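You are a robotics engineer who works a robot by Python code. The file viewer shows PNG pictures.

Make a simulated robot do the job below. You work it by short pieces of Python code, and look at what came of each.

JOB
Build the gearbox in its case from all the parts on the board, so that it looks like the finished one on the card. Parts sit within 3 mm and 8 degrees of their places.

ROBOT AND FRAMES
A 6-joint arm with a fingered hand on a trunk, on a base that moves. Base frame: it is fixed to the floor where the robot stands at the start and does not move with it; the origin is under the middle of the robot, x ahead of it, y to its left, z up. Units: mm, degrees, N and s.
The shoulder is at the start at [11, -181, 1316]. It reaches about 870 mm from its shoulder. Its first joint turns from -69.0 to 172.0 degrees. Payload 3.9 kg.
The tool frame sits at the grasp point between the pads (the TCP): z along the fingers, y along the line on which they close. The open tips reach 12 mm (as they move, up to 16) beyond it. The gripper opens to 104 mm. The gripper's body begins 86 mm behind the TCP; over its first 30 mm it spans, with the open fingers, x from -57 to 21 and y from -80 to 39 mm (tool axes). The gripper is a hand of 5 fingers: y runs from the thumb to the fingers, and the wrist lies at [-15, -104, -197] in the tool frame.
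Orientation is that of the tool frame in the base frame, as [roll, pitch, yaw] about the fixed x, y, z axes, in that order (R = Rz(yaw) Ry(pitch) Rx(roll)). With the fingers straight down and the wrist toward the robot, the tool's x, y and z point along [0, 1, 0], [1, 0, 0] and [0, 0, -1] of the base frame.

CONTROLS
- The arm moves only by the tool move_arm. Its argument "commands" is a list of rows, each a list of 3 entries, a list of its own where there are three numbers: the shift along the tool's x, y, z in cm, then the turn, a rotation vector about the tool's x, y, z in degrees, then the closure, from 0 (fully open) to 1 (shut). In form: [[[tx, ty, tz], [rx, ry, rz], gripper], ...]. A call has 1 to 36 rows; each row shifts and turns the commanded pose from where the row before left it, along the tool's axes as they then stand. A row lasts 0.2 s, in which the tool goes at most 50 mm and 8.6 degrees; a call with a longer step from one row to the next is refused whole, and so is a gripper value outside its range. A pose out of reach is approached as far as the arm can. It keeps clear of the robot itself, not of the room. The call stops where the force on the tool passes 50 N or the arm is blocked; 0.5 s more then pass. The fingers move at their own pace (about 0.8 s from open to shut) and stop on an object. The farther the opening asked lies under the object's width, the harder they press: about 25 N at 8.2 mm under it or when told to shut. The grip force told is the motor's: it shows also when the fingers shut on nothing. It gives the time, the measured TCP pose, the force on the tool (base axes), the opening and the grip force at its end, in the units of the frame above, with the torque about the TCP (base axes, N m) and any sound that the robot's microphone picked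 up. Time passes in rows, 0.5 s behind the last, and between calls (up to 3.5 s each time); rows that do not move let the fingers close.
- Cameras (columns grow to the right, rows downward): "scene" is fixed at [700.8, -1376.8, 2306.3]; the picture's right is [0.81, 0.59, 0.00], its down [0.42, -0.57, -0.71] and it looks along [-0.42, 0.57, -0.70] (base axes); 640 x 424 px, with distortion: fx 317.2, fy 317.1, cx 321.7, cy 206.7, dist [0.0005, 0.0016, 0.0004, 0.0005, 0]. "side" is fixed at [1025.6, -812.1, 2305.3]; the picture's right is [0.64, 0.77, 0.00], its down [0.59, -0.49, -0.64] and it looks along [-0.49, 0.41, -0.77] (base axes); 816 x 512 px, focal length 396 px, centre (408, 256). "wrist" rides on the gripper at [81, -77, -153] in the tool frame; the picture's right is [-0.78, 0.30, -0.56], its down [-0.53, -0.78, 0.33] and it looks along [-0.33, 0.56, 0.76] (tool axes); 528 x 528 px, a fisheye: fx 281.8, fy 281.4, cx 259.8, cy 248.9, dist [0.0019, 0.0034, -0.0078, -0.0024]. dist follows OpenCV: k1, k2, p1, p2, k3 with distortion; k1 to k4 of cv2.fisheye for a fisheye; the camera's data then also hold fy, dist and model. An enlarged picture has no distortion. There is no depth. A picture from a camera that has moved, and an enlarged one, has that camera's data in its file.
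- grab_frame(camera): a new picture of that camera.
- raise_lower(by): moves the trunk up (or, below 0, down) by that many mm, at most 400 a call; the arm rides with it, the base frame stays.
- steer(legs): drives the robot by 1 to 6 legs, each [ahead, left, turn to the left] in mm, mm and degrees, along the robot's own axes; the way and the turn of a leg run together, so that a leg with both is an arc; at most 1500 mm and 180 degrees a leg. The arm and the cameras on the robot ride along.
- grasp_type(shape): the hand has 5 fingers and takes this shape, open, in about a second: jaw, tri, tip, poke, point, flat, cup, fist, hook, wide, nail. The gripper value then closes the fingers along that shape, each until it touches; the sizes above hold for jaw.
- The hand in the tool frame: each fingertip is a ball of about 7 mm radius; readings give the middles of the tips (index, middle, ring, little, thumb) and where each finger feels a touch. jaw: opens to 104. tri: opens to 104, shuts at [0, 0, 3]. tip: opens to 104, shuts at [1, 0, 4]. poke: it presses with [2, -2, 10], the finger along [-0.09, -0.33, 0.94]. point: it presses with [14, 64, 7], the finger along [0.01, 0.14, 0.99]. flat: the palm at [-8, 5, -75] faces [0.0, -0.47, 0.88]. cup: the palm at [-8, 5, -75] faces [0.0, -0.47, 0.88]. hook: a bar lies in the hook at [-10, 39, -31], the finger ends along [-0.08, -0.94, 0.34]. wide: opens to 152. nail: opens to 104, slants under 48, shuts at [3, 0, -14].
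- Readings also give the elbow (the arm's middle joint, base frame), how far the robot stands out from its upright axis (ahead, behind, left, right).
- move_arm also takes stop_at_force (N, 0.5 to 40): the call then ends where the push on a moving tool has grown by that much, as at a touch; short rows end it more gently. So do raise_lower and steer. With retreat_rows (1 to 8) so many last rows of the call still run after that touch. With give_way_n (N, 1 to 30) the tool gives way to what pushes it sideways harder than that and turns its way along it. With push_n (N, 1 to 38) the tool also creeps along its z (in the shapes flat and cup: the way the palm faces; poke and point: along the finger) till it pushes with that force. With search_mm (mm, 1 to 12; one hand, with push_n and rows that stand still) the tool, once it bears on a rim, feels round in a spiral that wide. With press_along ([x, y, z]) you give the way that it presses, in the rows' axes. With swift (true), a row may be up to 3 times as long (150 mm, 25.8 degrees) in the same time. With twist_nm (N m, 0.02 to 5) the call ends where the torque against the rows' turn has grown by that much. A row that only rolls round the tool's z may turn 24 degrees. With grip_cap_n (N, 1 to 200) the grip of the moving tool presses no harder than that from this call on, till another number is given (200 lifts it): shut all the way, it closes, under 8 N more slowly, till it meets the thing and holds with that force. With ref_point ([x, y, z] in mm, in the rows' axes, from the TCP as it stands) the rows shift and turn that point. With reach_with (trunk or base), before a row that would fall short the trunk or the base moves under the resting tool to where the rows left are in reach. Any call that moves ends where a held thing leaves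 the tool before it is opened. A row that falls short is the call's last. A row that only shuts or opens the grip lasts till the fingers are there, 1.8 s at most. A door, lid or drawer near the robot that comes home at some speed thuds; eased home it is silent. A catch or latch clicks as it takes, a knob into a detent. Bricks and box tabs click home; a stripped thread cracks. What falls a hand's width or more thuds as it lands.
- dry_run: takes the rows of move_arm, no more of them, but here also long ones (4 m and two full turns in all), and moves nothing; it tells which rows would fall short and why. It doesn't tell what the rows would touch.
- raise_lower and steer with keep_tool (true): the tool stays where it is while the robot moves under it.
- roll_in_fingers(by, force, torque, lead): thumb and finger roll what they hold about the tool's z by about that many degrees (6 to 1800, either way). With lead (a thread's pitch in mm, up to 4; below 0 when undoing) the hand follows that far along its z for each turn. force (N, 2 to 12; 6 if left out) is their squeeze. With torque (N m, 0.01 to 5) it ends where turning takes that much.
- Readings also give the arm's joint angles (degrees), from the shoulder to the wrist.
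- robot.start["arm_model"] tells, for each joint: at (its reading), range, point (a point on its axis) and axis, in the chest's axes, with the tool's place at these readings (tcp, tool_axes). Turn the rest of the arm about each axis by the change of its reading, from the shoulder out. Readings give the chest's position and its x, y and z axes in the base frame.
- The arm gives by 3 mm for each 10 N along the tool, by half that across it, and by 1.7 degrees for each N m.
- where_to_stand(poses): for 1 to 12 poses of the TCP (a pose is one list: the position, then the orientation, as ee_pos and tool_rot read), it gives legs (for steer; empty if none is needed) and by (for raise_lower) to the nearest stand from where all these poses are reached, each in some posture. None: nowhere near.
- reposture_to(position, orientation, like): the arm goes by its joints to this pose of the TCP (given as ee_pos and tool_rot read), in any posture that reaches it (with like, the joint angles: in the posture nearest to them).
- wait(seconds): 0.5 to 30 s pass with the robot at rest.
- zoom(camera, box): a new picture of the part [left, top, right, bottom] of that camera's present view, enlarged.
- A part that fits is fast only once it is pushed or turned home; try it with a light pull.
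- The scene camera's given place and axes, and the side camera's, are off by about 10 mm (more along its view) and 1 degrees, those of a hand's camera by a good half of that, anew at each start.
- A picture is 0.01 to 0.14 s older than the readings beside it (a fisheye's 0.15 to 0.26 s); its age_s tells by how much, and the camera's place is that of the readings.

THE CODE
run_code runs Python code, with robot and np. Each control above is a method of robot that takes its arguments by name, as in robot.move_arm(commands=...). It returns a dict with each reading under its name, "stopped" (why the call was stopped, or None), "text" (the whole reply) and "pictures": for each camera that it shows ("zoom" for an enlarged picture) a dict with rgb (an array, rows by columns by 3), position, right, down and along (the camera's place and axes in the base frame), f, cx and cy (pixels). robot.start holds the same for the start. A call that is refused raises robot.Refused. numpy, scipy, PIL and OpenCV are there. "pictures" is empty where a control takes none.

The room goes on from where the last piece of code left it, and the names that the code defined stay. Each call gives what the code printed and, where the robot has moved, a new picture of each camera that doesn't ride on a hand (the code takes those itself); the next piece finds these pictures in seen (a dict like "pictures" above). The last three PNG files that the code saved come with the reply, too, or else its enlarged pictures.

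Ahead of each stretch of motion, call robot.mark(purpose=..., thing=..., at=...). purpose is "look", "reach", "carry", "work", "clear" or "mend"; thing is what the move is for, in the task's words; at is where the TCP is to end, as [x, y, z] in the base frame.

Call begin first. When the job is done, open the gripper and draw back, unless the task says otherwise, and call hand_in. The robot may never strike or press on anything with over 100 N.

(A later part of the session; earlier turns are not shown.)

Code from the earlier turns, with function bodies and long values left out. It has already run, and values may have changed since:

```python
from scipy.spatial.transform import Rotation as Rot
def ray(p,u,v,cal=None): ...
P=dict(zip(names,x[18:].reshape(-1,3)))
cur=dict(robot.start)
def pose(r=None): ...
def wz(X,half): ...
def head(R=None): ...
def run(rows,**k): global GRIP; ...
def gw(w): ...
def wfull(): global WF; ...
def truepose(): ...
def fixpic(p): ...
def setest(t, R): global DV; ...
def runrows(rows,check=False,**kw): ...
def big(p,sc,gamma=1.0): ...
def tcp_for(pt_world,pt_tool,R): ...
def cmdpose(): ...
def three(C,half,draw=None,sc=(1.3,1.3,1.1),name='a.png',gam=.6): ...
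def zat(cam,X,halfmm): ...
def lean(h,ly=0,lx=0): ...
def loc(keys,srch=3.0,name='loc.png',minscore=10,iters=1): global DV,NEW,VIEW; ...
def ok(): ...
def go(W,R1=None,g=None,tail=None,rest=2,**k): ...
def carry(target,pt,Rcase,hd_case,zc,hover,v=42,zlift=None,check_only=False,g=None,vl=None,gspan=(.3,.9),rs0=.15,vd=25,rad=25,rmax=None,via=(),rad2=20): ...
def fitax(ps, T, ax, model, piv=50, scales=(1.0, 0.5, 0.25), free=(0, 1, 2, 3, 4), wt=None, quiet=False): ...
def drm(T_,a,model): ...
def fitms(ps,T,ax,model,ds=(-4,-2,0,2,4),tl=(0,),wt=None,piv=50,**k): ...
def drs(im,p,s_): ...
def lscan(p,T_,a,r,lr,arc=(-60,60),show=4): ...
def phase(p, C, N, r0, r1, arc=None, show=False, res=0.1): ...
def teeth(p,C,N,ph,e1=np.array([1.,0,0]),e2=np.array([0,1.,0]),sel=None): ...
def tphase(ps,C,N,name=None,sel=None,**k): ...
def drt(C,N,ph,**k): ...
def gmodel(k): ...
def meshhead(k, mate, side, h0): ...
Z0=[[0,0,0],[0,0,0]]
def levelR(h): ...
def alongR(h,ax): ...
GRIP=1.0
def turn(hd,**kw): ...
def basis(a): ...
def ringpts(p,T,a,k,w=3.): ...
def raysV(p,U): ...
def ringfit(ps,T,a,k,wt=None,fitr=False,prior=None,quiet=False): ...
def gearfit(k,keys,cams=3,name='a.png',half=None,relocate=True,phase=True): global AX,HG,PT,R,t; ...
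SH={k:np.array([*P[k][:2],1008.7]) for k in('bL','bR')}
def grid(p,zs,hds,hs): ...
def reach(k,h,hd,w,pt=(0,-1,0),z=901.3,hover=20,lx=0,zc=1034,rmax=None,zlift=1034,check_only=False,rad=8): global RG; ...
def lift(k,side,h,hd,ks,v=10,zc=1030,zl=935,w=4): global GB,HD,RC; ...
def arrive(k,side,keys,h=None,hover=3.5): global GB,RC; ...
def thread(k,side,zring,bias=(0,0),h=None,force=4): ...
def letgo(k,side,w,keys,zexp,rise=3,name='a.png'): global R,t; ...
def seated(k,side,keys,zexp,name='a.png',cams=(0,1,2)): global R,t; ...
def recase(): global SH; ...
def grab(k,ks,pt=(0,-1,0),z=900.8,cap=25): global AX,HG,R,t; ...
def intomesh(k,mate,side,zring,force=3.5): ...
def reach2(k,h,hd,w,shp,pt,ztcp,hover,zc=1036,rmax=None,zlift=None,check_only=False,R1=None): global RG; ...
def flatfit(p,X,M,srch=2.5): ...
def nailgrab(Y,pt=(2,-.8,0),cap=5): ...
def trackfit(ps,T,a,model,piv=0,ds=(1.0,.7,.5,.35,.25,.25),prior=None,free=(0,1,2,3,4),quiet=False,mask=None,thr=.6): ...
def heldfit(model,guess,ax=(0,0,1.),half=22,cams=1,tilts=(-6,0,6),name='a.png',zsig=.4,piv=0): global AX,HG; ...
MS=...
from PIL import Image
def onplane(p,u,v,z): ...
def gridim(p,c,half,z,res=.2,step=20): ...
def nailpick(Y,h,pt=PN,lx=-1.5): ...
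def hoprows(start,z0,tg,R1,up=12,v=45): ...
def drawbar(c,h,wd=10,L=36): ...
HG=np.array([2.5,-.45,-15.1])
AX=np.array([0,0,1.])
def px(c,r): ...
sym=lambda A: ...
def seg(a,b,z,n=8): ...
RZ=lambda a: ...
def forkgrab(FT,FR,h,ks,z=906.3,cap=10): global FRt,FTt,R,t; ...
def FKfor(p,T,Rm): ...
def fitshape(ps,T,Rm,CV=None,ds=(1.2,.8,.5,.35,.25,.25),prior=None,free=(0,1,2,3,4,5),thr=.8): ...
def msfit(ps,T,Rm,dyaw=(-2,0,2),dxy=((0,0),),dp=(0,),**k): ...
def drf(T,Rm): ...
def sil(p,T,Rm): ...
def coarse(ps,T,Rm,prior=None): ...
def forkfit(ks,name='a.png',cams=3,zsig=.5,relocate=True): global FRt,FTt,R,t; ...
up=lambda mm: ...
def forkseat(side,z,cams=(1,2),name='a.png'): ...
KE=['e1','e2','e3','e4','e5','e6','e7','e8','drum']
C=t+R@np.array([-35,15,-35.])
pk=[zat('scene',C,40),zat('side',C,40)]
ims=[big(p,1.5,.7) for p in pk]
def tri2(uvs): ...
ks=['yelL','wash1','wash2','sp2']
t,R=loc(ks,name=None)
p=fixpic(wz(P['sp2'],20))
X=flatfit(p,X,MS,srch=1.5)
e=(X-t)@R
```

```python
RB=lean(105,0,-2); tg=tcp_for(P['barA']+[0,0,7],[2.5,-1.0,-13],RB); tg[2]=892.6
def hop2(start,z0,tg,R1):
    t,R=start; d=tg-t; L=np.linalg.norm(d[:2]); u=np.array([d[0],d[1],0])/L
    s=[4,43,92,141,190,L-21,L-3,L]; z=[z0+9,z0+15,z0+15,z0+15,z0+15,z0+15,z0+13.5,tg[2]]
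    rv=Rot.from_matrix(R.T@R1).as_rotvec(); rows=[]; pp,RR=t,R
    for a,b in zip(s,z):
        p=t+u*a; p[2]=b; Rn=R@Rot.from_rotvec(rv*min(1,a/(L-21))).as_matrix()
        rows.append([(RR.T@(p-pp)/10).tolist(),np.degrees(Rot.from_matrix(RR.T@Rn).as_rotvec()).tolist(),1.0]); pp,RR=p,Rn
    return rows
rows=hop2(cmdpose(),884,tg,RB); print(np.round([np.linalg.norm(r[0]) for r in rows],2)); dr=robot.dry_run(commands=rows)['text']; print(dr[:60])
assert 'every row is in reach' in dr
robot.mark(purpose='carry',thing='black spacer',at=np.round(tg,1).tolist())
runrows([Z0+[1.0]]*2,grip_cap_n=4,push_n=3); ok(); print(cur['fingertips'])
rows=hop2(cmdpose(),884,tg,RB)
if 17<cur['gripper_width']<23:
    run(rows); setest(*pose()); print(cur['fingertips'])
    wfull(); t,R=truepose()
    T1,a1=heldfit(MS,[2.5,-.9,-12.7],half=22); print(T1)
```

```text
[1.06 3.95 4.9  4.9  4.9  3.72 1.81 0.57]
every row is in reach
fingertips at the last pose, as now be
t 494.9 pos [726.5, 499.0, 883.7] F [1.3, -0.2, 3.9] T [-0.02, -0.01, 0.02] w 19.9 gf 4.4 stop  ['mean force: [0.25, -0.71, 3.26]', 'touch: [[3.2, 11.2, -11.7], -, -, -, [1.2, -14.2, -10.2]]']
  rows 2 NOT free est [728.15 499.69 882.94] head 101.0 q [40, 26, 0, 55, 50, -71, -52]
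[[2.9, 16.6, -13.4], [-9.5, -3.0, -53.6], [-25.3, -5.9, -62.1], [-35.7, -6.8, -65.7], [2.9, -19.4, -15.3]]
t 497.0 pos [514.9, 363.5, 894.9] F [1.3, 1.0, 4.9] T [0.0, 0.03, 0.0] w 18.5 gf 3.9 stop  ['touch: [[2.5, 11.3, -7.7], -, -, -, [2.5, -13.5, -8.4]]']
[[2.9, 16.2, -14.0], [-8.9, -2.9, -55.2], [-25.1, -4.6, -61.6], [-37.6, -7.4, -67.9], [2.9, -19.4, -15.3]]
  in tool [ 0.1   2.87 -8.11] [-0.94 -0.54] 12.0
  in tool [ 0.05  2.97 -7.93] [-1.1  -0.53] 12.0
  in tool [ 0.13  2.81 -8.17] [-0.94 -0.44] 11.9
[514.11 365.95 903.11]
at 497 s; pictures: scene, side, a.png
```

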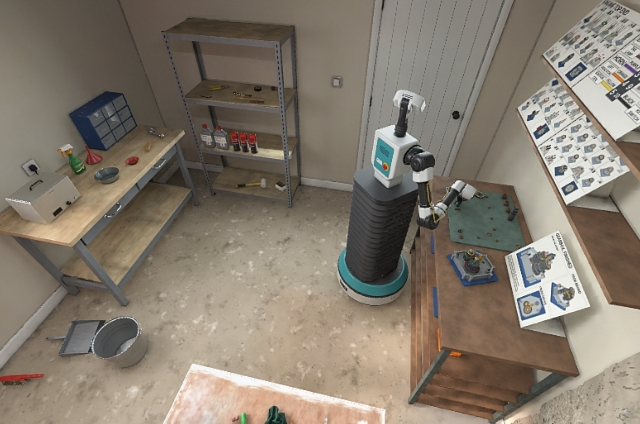

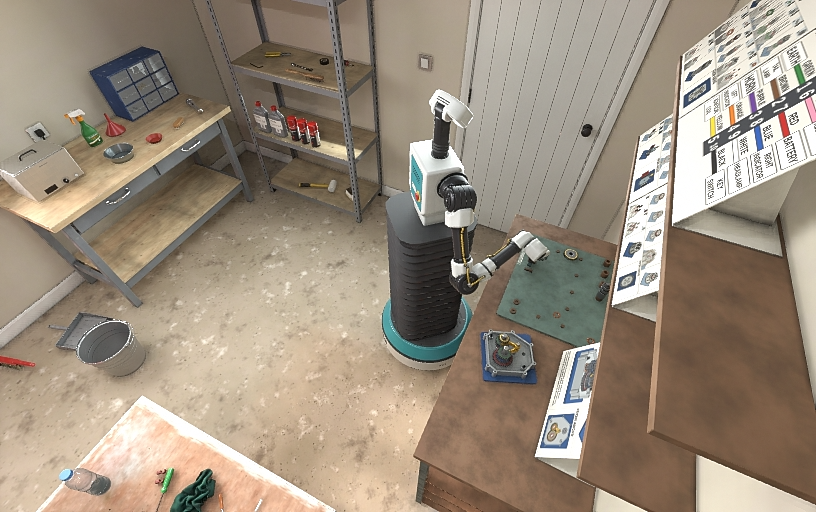

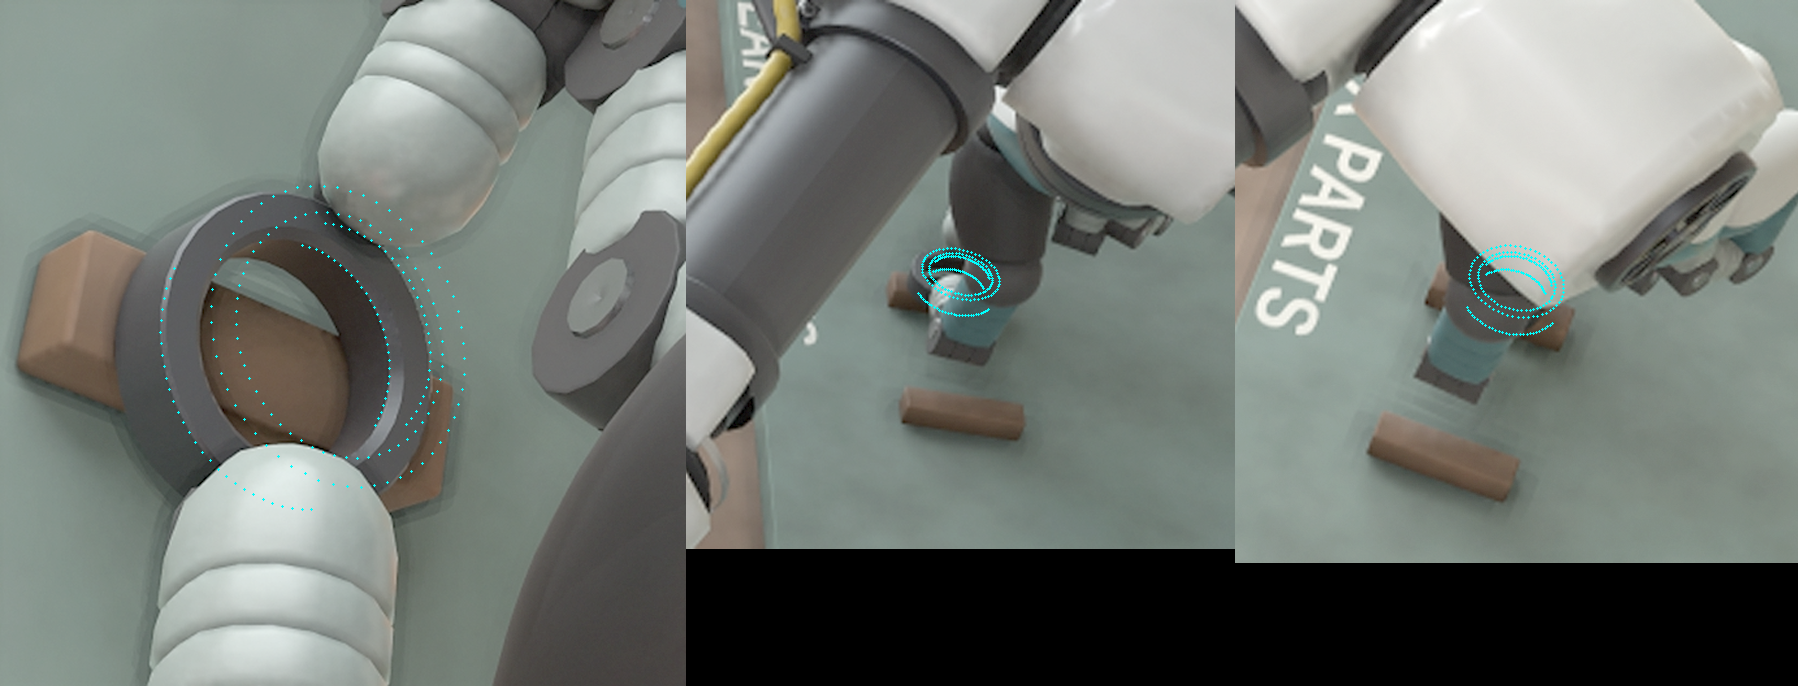

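```python
p=fixpic(wz(P['barA']+[0,0,5],22)); X=flatfit(p,[512.5,362.3,905.3],MS,srch=4); print((X-t)@R)
def d(im,p,s_): drm(X,np.array([0,0,-1.]),MS)(im,p,s_); drawbar(P['barA'],7.7)(im,p,s_)
three(X,26,d,name='b.png')
lat=(X-P['barA'])[:2]@np.array([-np.sin(np.radians(24.2)),np.cos(np.radians(24.2))]); print('across the bar',lat,'cmd',cmdpose()[0])
if abs(lat)<2.5:
    runrows([[[0,0,-.2],[0,0,0],1.0],Z0+[1.0],Z0+[gw(32)],Z0+[gw(32)]]); ok()
    wfull(); t,R=truepose(); p=fixpic(wz(P['barA']+[0,0,5],22)); X=flatfit(p,X,MS,srch=3); X2,a1=fitax([p],X,np.array([0,0,-1.]),MS,piv=0,scales=(.3,.2)); print(t,(X-t)@R,(X2-t)@R,cur['fingertips'])
    three(X,26,d)
```

```text
fit top [511.21 360.61 905.3 ] tilt [0. 0.] score 16.5
[  4.28  -1.45 -10.48]
across the bar -0.4398751193320011 cmd [515.77 364.33 892.35]
t 499.6 pos [515.4, 365.3, 895.5] F [-0.1, 0.2, -0.1] T [-0.03, 0.02, 0.0] w 31.0 gf 0.1 stop  ['mean force: [-0.03, 0.02, 0.32]']
  rows 4 free est [514.91 363.43 896.9 ] head 105.0 q [-7, 27, 0, 122, 43, -75, -22]
fit top [511.24 362.22 905.3 ] tilt [0. 0.] score 16.0
fit top [509.91 359.23 909.49] tilt [-0.76 -1.65] score 18.3
[514.91 363.43 896.9 ] [ 3.83  0.09 -8.42] [  5.87  -2.3  -12.71] [[2.5, 23.1, -13.8], [-8.1, -3.4, -47.4], [-24.7, -7.2, -55.2], [-37.2, -8.6, -61.3], [2.0, -23.6, -15.0]]
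at 500 s; pictures: scene, side, b.png, a.png
```

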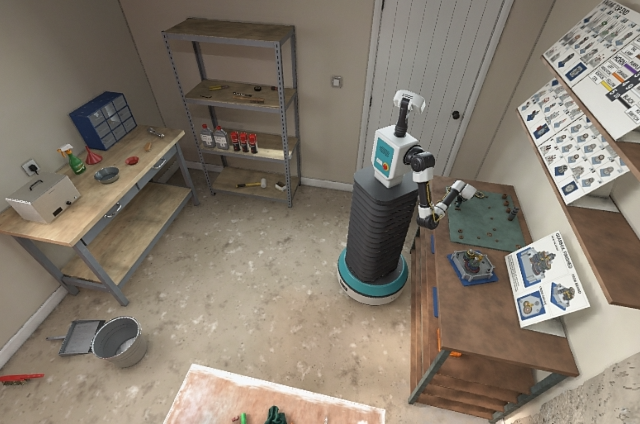

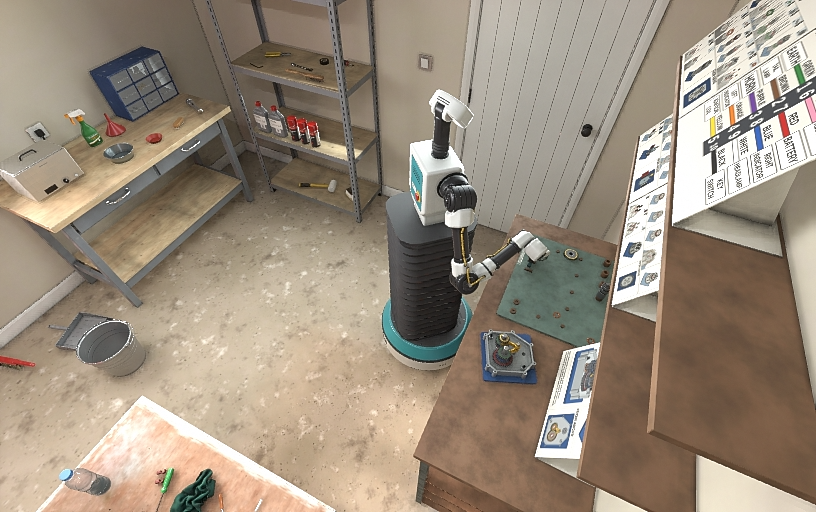

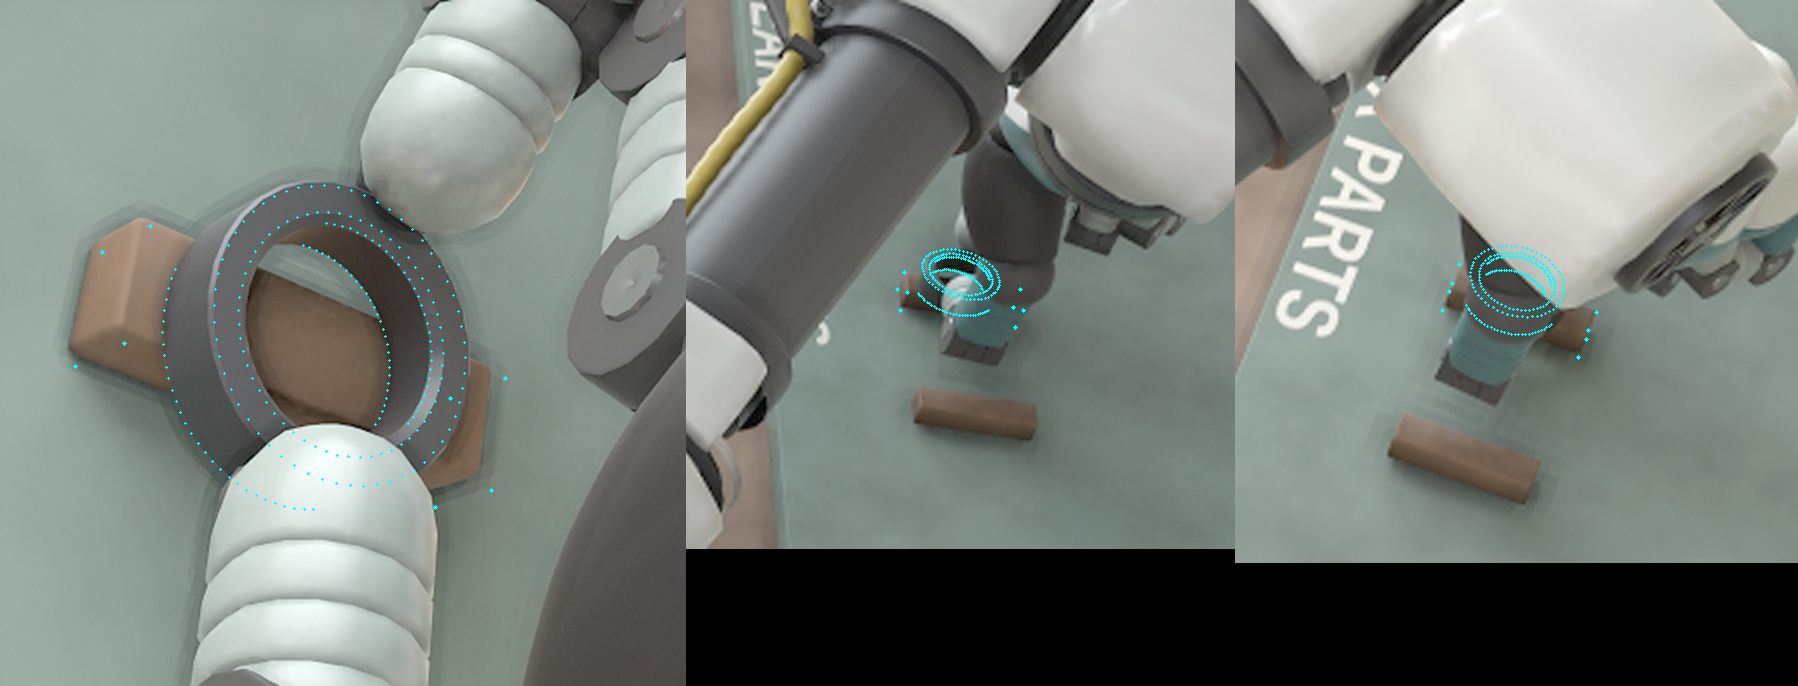

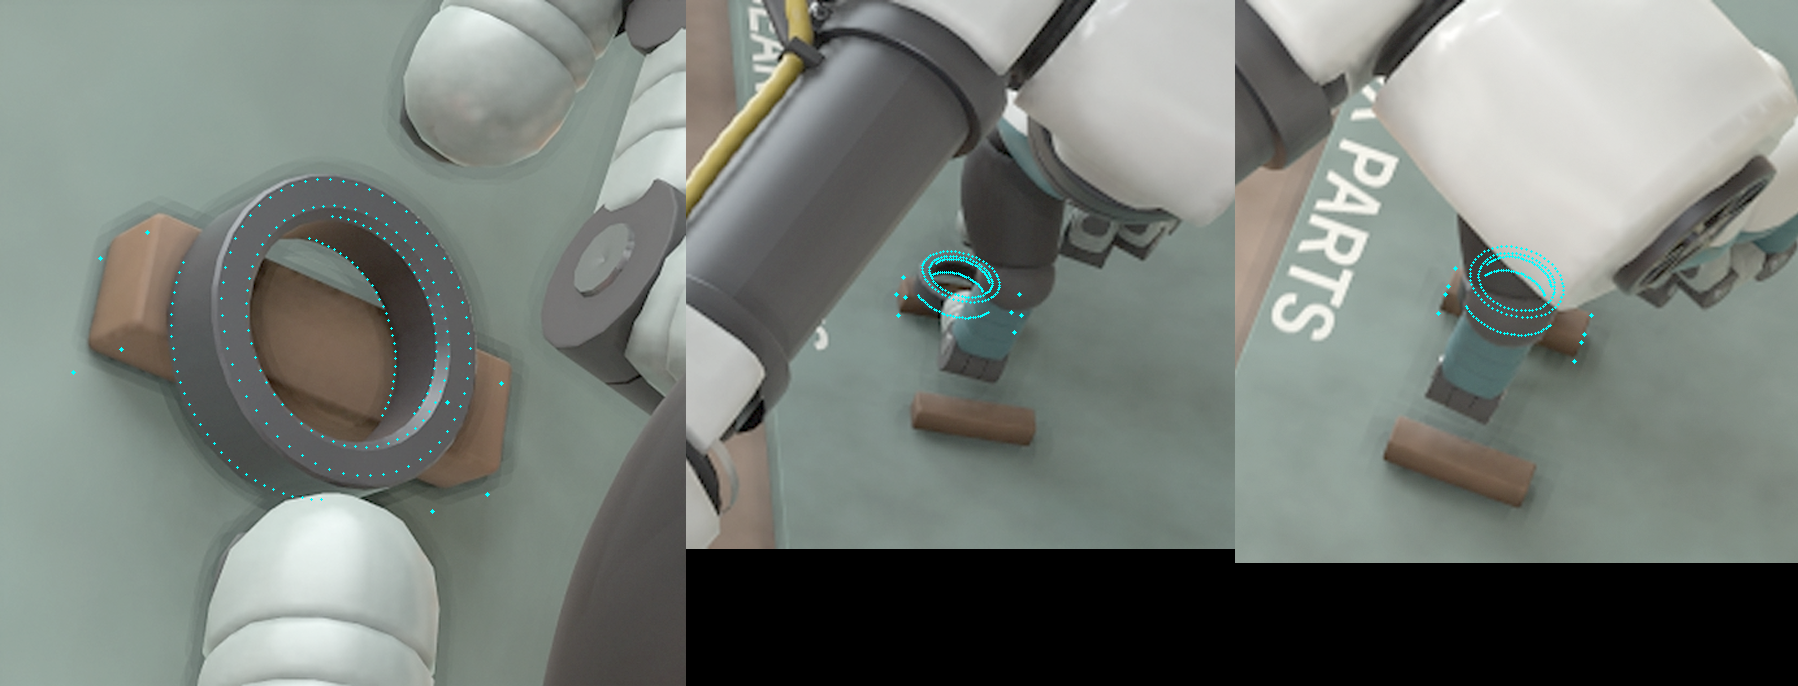

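```python
runrows([[[.12,0,.35],[0,0,0],GRIP],[[.09,0,.3],[0,0,0],GRIP],Z0+[GRIP],Z0+[1.0]],grip_cap_n=5); ok(); print(cur['fingertips'])
setest(*pose()); wfull(); t,R=truepose()
T1,a1=heldfit(MS,[2.6,-.9,-16.6],ax=R.T@np.array([0,0,-1.]),half=22,tilts=(0,),name='b.png',zsig=1.); print(T1)
recase()
if 17<cur['gripper_width']<24 and abs(np.degrees(AX[:2])).max()<8 and HG[2]<-15:
    robot.mark(purpose='carry',thing='black spacer',at=np.round([*P['bR'][:2],989],1).tolist())
    go([cmdpose()[0]+[0,0,16]],v=6,v0=3,v1=5,rest=2,far=True); ok(); print(cur['fingertips'])
    wfull(); T1,a1=heldfit(MS,HG,ax=AX,half=22,tilts=(0,),zsig=1.)
```

```text
t 501.6 pos [513.0, 363.9, 887.7] F [0.6, 0.3, 0.2] T [0.0, -0.01, -0.01] w 20.2 gf 5.4 stop  ['mean force: [0.05, -0.11, 0.01]', 'touch: [[1.6, 12.4, -14.2], -, -, -, [3.1, -13.0, -15.7]]']
  rows 4 free est [512.84 363.12 890.4 ] head 105.0 q [-8, 26, 0, 122, 43, -74, -23]
[[3.1, 17.0, -13.9], [-9.3, -4.0, -53.3], [-24.8, -7.0, -61.8], [-36.4, -8.1, -65.6], [1.7, -18.0, -14.9]]
  in tool [  2.65  -0.31 -17.4 ] [-1.54 -1.64] 13.3
  in tool [  4.63  -2.74 -20.98] [-0.05  0.25] 12.6
  in tool [  3.51  -2.4  -19.87] [2.36 2.16] 10.8
[510.67 362.35 905.08]
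case [-4.57 -9.44  1.15] e1:0.3 e2:0.4 e3:0.1 e4:1.8 e5:0.5 e6:0.3 e7:0.3 e8:0.5 drum:0.5 e1:0.5 e2:2.2 e3:0.5 e4:0.6 e5:1.1 e6:0.4 e7:0.2 e8:0.5 drum:0.6
case moved [ 0.24 -0.68  0.  ]
t 502.8 pos [513.6, 364.0, 903.4] F [0.6, -0.3, 0.3] T [-0.02, 0.01, -0.01] w 18.9 gf 4.8 stop  ['mean force: [-0.19, -0.23, 0.04]', 'touch: [[2.8, 11.9, -12.7], -, -, -, [4.0, -12.2, -15.4]]']
  rows 5 free est [513.69 363.5  903.47] q [-7, 28, 0, 124, 44, -76, -20]
[[3.0, 16.7, -13.1], [-9.5, -2.5, -57.6], [-24.7, -5.1, -64.3], [-36.7, -5.6, -70.0], [3.2, -17.7, -15.0]]
  in tool [  2.92   0.13 -16.77] [-1.54 -3.04] 15.3
  in tool [  2.92   0.13 -16.77] [-1.53 -3.03] 15.3
  in tool [  2.91   0.14 -16.76] [-1.54 -3.04] 15.3
at 503 s; pictures: scene, side, b.png, a.png
```

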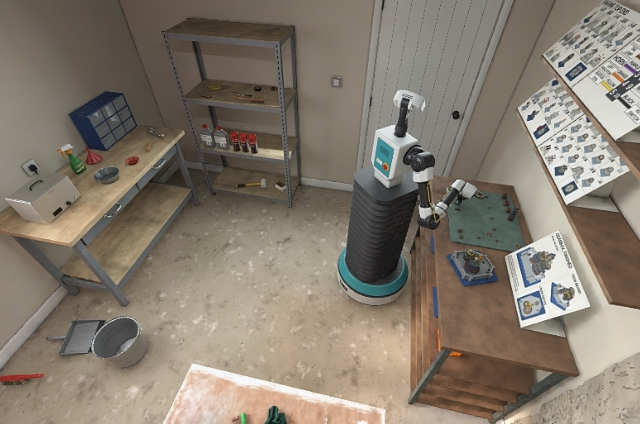

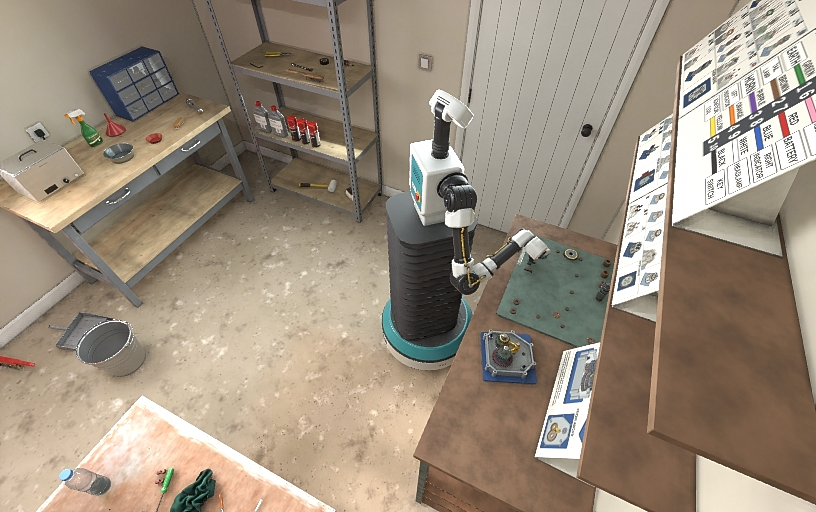

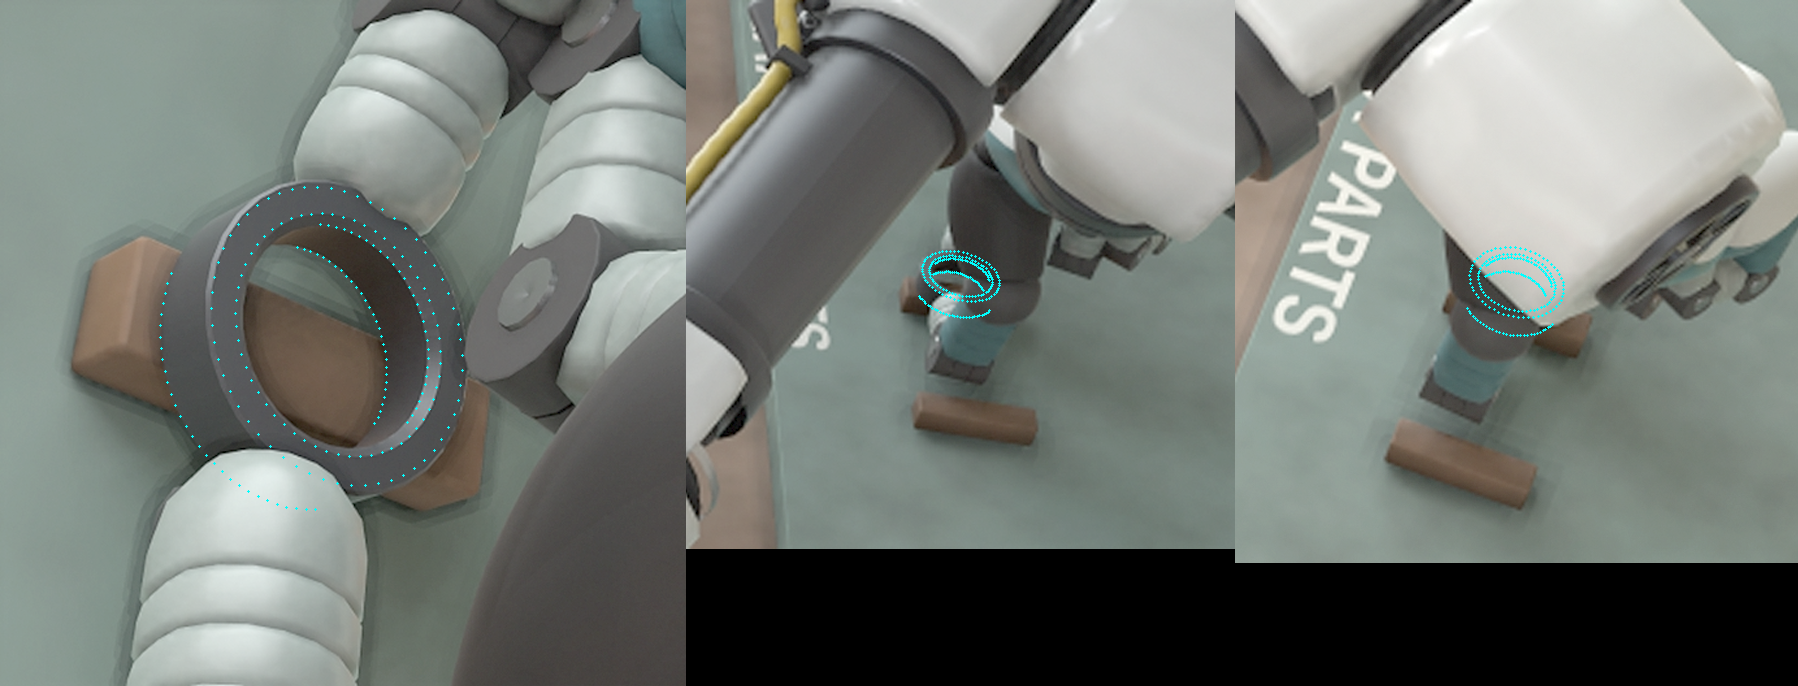

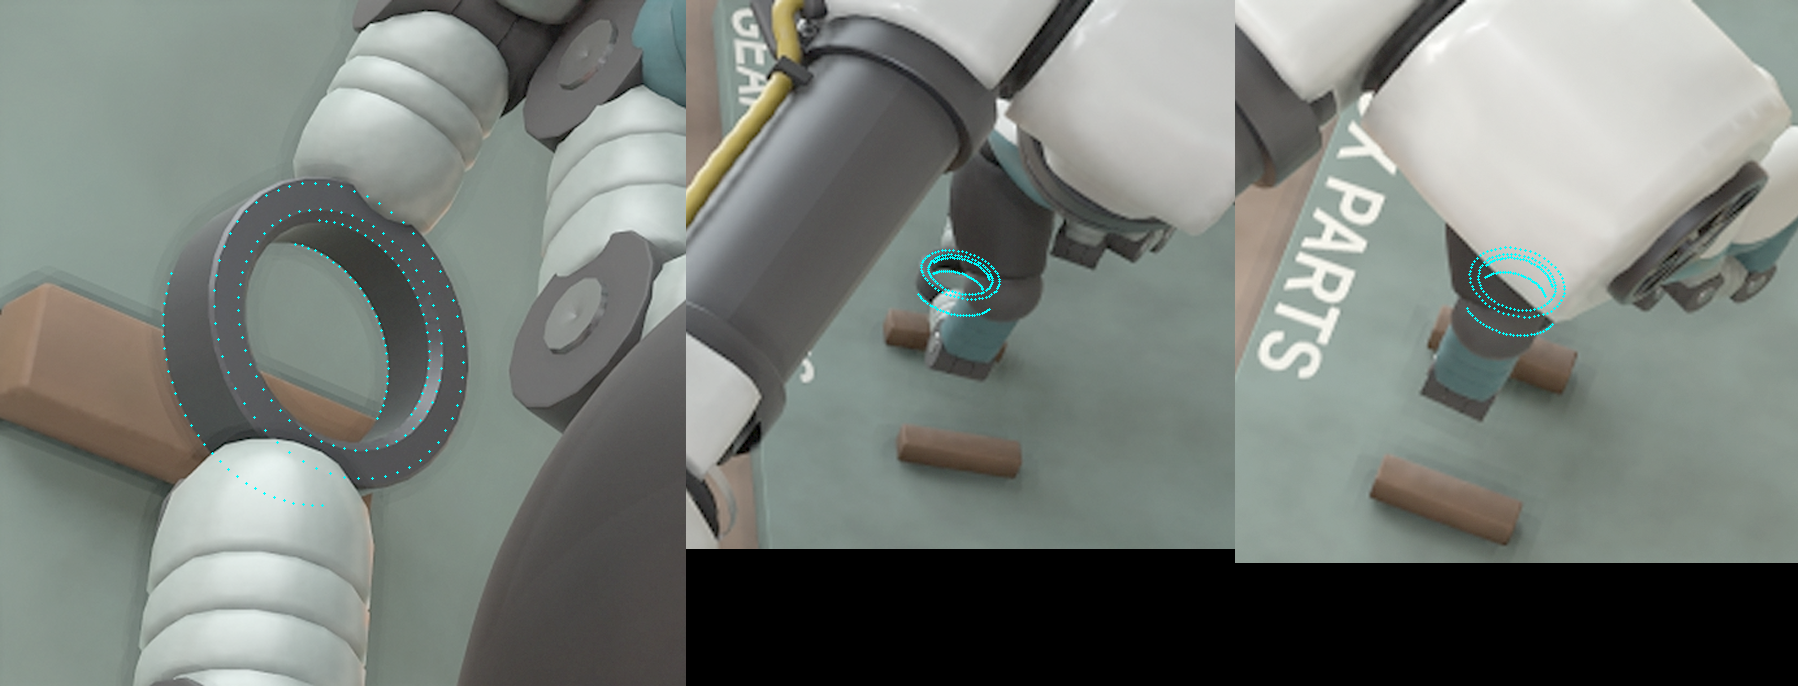

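```python
HG=np.array([2.8,0,-16.6]); RC=levelR(56); GB=HG+7*AX
carry(SH['bR'],GB,RC,20.5,1018,3.5,v=22,zlift=930,vl=6,vd=8)
t,R=loc(KE,srch=4,iters=2); hg0=HG.copy()
T1,a1=heldfit(MS,HG,ax=AX,half=22,tilts=(0,),cams=3); print('slip',HG-hg0,'bore off',T1+7*a1-SH['bR'])
def shafttop(side):
    p=fixpic(wz(SH[side],22))
    S1,_=fitax([p,zat('scene',SH[side],25)],SH[side].copy(),np.array([0,0,-1.]),[('c',7.0,0,(110,220),('wrist',)),('s',8.5,10,17)],piv=0,scales=(.4,.2),free=(0,1)); print('shaft off',S1-SH[side])
    three(SH[side],22,drm(S1,np.array([0,0,-1.]),[('c',7.0,0,(0,360)),('s',8.5,3,17)]),name='b.png'); return S1
S1=shafttop('bR')
```

```text
up [ 718.4   404.67 1018.  ] head 103 margins [18, 19, 23, 24, 21, 21, 21, 22, 23] [23, 24]
t 506.2 pos [719.2, 405.1, 1017.2] F [0.3, -0.6, -1.3] T [0.0, -0.04, -0.02] w 18.9 gf 4.8 stop  ['touch: [[3.4, 12.3, -12.8], -, -, -, [2.6, -11.8, -14.9]]']
  rows 13 free est [ 718.4   404.67 1018.  ] q [24, 48, 0, 92, 72, -81, -31]
t 508.9 pos [754.5, -116.9, 1016.7] F [-0.1, -0.5, 0.4] T [-0.02, 0.01, -0.01] w 19.8 gf 5.2 stop  ['touch: [[2.4, 12.0, -13.8], -, -, -, [2.8, -12.9, -14.1]]']
  base [133.8, 105.9, 20.0]
t 510.6 pos [753.5, -116.6, 1003.6] F [1.3, -0.4, -0.6] T [0.0, -0.02, 0.02] w 19.8 gf 5.0 stop  ['mean force: [0.25, -0.1, -0.19]', 'touch: [[3.3, 12.2, -15.1], -, -, -, [3.1, -13.1, -15.1]]']
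  rows 4 free est [ 754.32 -116.26 1002.55] q [23, 47, 0, 91, 71, -80, -32]
loc [ 755.33 -116.42 1003.  ] off [ 1.83  0.18 -0.6 ] tilt [0.36 3.44] head 56.00 e1:0.15 e2:0.02 e3:0.04 e4:0.16 e5:0.08 e6:0.11 e7:0.08 e8:0.19
  in tool [  3.41  -0.83 -17.74] [-0.52 -0.92] 35.2
  in tool [  3.34  -0.75 -17.59] [-0.69 -0.97] 35.0
  in tool [  3.34  -0.77 -17.61] [-0.61 -0.88] 34.9
slip [ 0.61 -0.83 -1.14] bore off [ 0.09 -0.3   5.07]
fit top [ 752.16 -115.55 1008.7 ] tilt [0. 0.] score 13.0
shaft off [0.29 0.13 0.  ]
at 511 s; pictures: scene, side, loc.png, a.png, b.png
```

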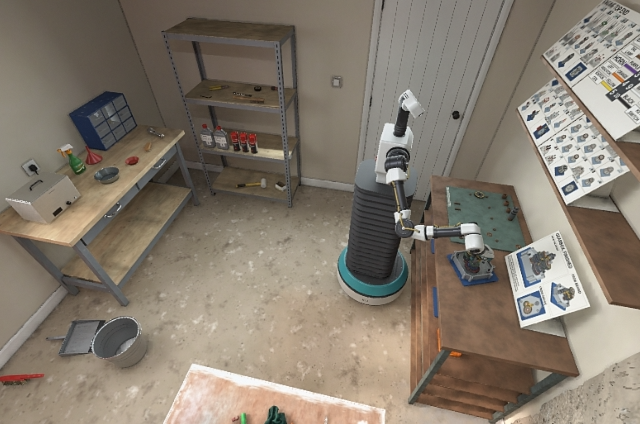

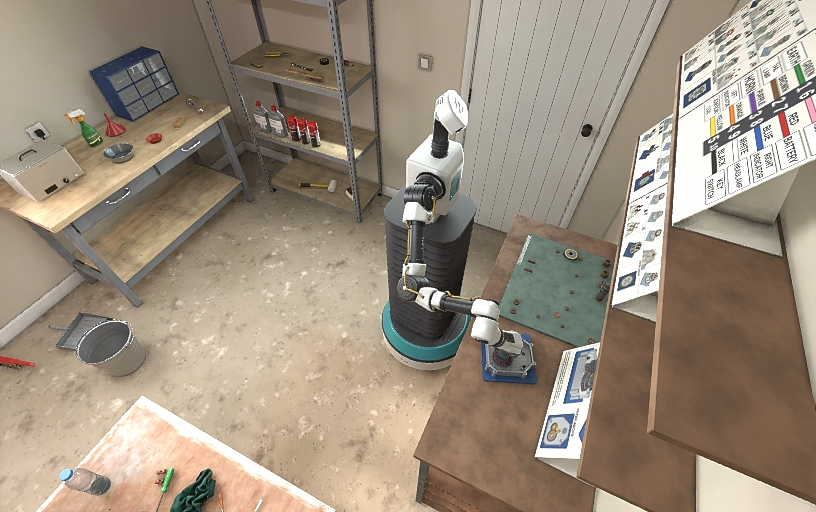

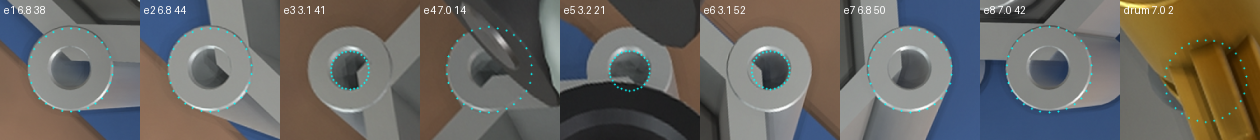

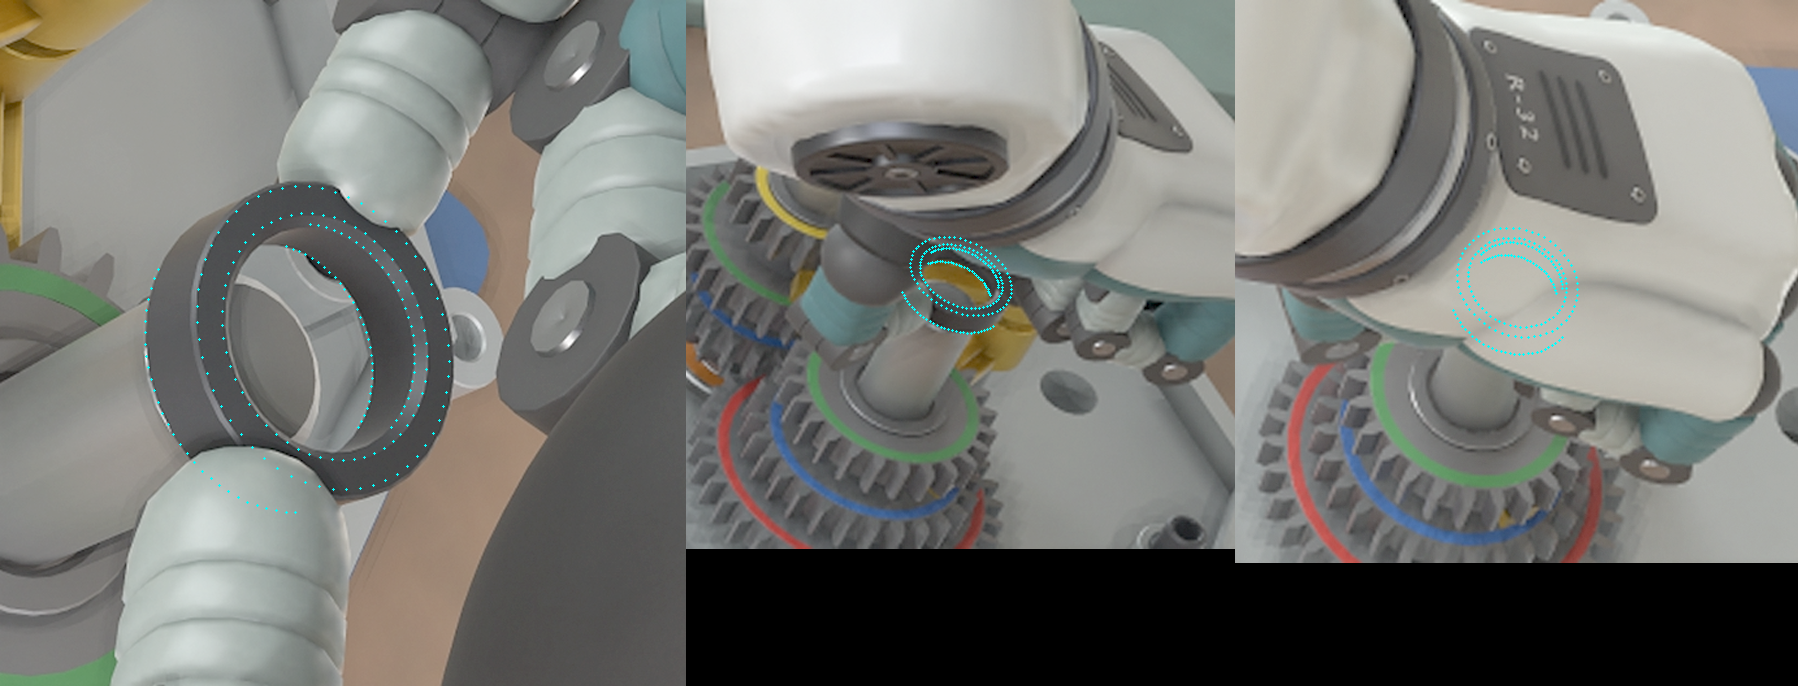

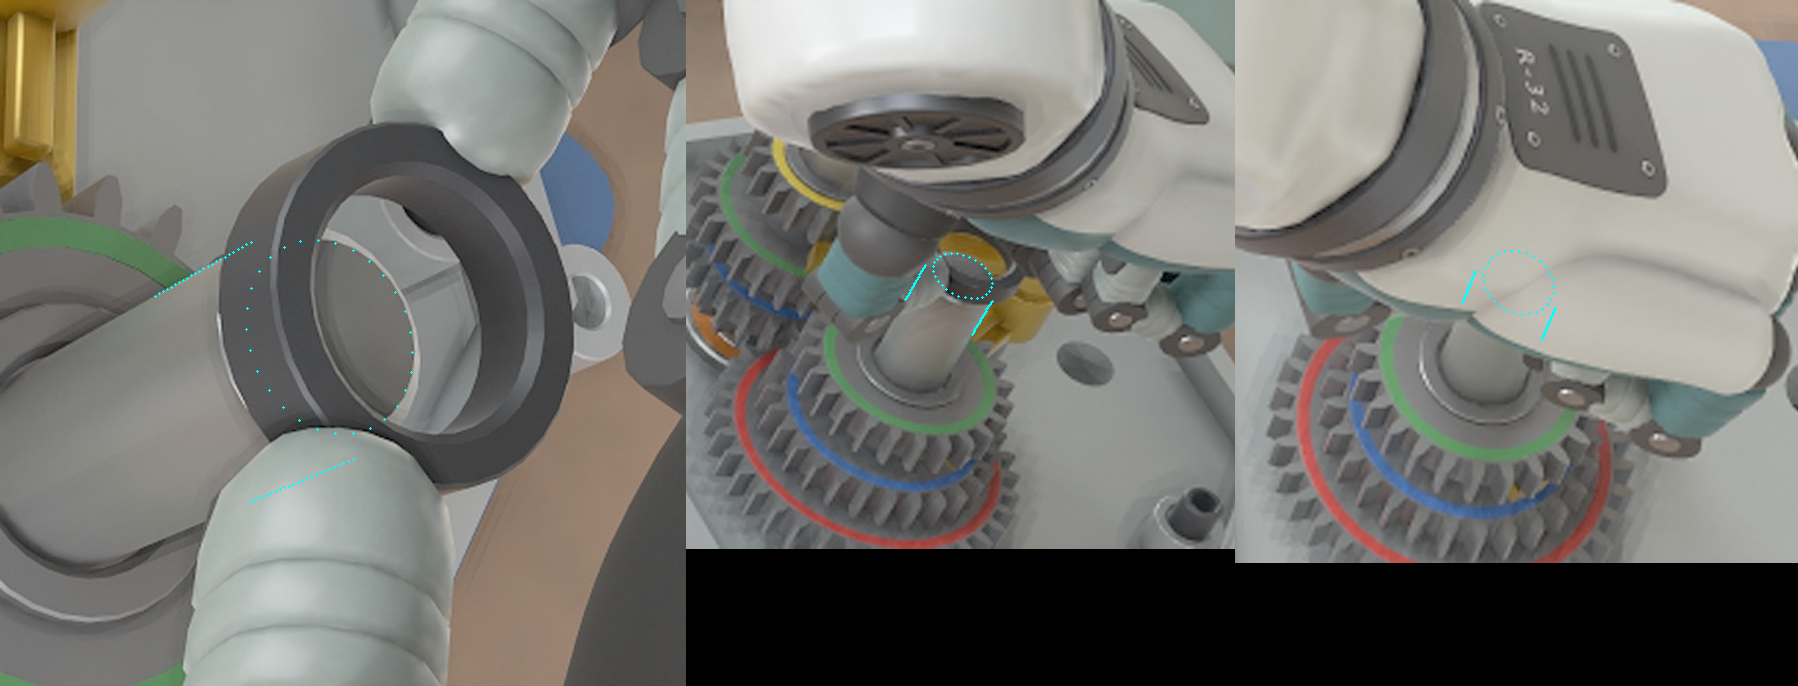

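```python
HG=np.array([3.1,-.5,-17.2]); b=np.clip(S1-SH['bR'],-1,1)*.6
RC=levelR(head(R)); GB=HG+7*AX
a_=tcp_for(SH['bR']+b+[0,0,2],GB,RC); b_=tcp_for(SH['bR']+b+[0,0,-2.5],HG,RC)
go([a_,b_],RC,rspan=(0,.15),v=3,v0=2,v1=3,w=2,rad=.5,kw=dict(stop_at_force=2.5),rest=1); ok()
t,R=loc(KE,name=None); T1,a1=heldfit(MS,HG,ax=AX,half=22,tilts=(0,),cams=2,name='b.png'); print(T1-SH['bR'])
if T1[2]<SH['bR'][2]+1 and np.linalg.norm((T1-SH['bR'])[:2])<2:
    robot.mark(purpose='clear',thing='black spacer',at=np.round(t+[0,0,12],1).tolist())
    runrows([Z0+[gw(36)],[up(4),[0,0,0],gw(36)],[up(9),[0,0,0],gw(36)],Z0+[gw(36)],Z0+[gw(36)]]); ok()
    t,R=loc(KE,name=None); C=np.array([*P['bR'][:2],978.7])
    ps=three(C,34,None); T1,a1=fitax(ps[:2],C,np.array([0,0,-1.]),[('c',11.9,0,(-100,100)),('c',12.5,6.5,(-70,70))],piv=0,scales=(.5,.25),free=(0,1,2)); print(T1-C)
    three(C,34,drm(T1,a1,MS[:1]+MS[4:5]))
grid(P['yelL'],[900,960,1030],[70,73,76,79,82,85],[60,70,75,80,90,100])
grid(P['drumT'],[985,1060],[50,55,60,65],[40,50,60,70,80,90])
grid(P['drum'],[990,1080],[20,24,28,32],[10,20,30,40,50,60])
```

```text
t 512.2 pos [753.2, -116.7, 987.3] F [0.7, 0.8, -0.4] T [0.03, 0.02, 0.0] w 19.9 gf 5.2 stop  ['touch: [[2.9, 12.8, -13.7], -, -, -, [2.9, -12.6, -15.5]]']
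  rows 7 free est [ 754.92 -116.6   988.98] q [23, 45, 0, 90, 67, -81, -33]
loc [ 754.72 -117.59  989.39] off [ 1.52 -0.89  2.09] tilt [-0.07  1.15] head 56.04 e1:0.25 e2:0.02 e3:0.09 e4:0.36 e5:2.59 e6:0.19 e7:0.09 e8:0.57
  in tool [  3.03   0.34 -17.69] [-1.08 -3.55] 25.9
  in tool [  2.84  -0.8  -18.19] [ 0.65 -2.31] 24.5
  in tool [  3.05  -0.91 -18.09] [-1.51 -1.17] 24.1
[ 0.55 -0.29 -1.58]
t 515.9 pos [755.2, -115.0, 1002.9] F [0.3, 0.7, -0.1] T [-0.01, -0.04, 0.0] w 36.2 gf 0.1 stop  ['mean force: [0.26, 0.34, 0.25]']
  rows 5 free est [ 754.72 -117.59 1002.39] head 56.0 q [24, 46, 0, 91, 67, -82, -32]
loc [ 754.14 -117.02 1002.72] off [-1.06 -2.02 -0.18] tilt [0.08 0.96] head 56.16 e1:0.11 e2:0.04 e3:0.08 e4:0.11 e6:0.54 e7:0.05 e8:0.21
fit top [ 751.65 -115.91  979.32] tilt [0. 0.] score 12.1
[-0.22 -0.23  0.62]
        60   70   75   80   90  100
  70     0    5    8   11   16   21
  73     6   12   15   18   23   23
  76    14   20   23   25   26   26
  79    21   25   26   28   30   30
  82    23   28   30   27   24   22
  85    27   22   19   16   12   10
        40   50   60   70   80   90
  50    31   32   32   26   11    .
  55    34   34   34   33   28    9
  60    32   32   32   31   30   28
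  65    31   32   32   32   30   27
        10   20   30   40   50   60
  20    18   19   20   20   18   16
  24    19   21   23   23   22   19
  28    21   25   25   23   22   23
  32    19   14   10    8    8   10
at 516 s; pictures: scene, side, b.png, a.png
```

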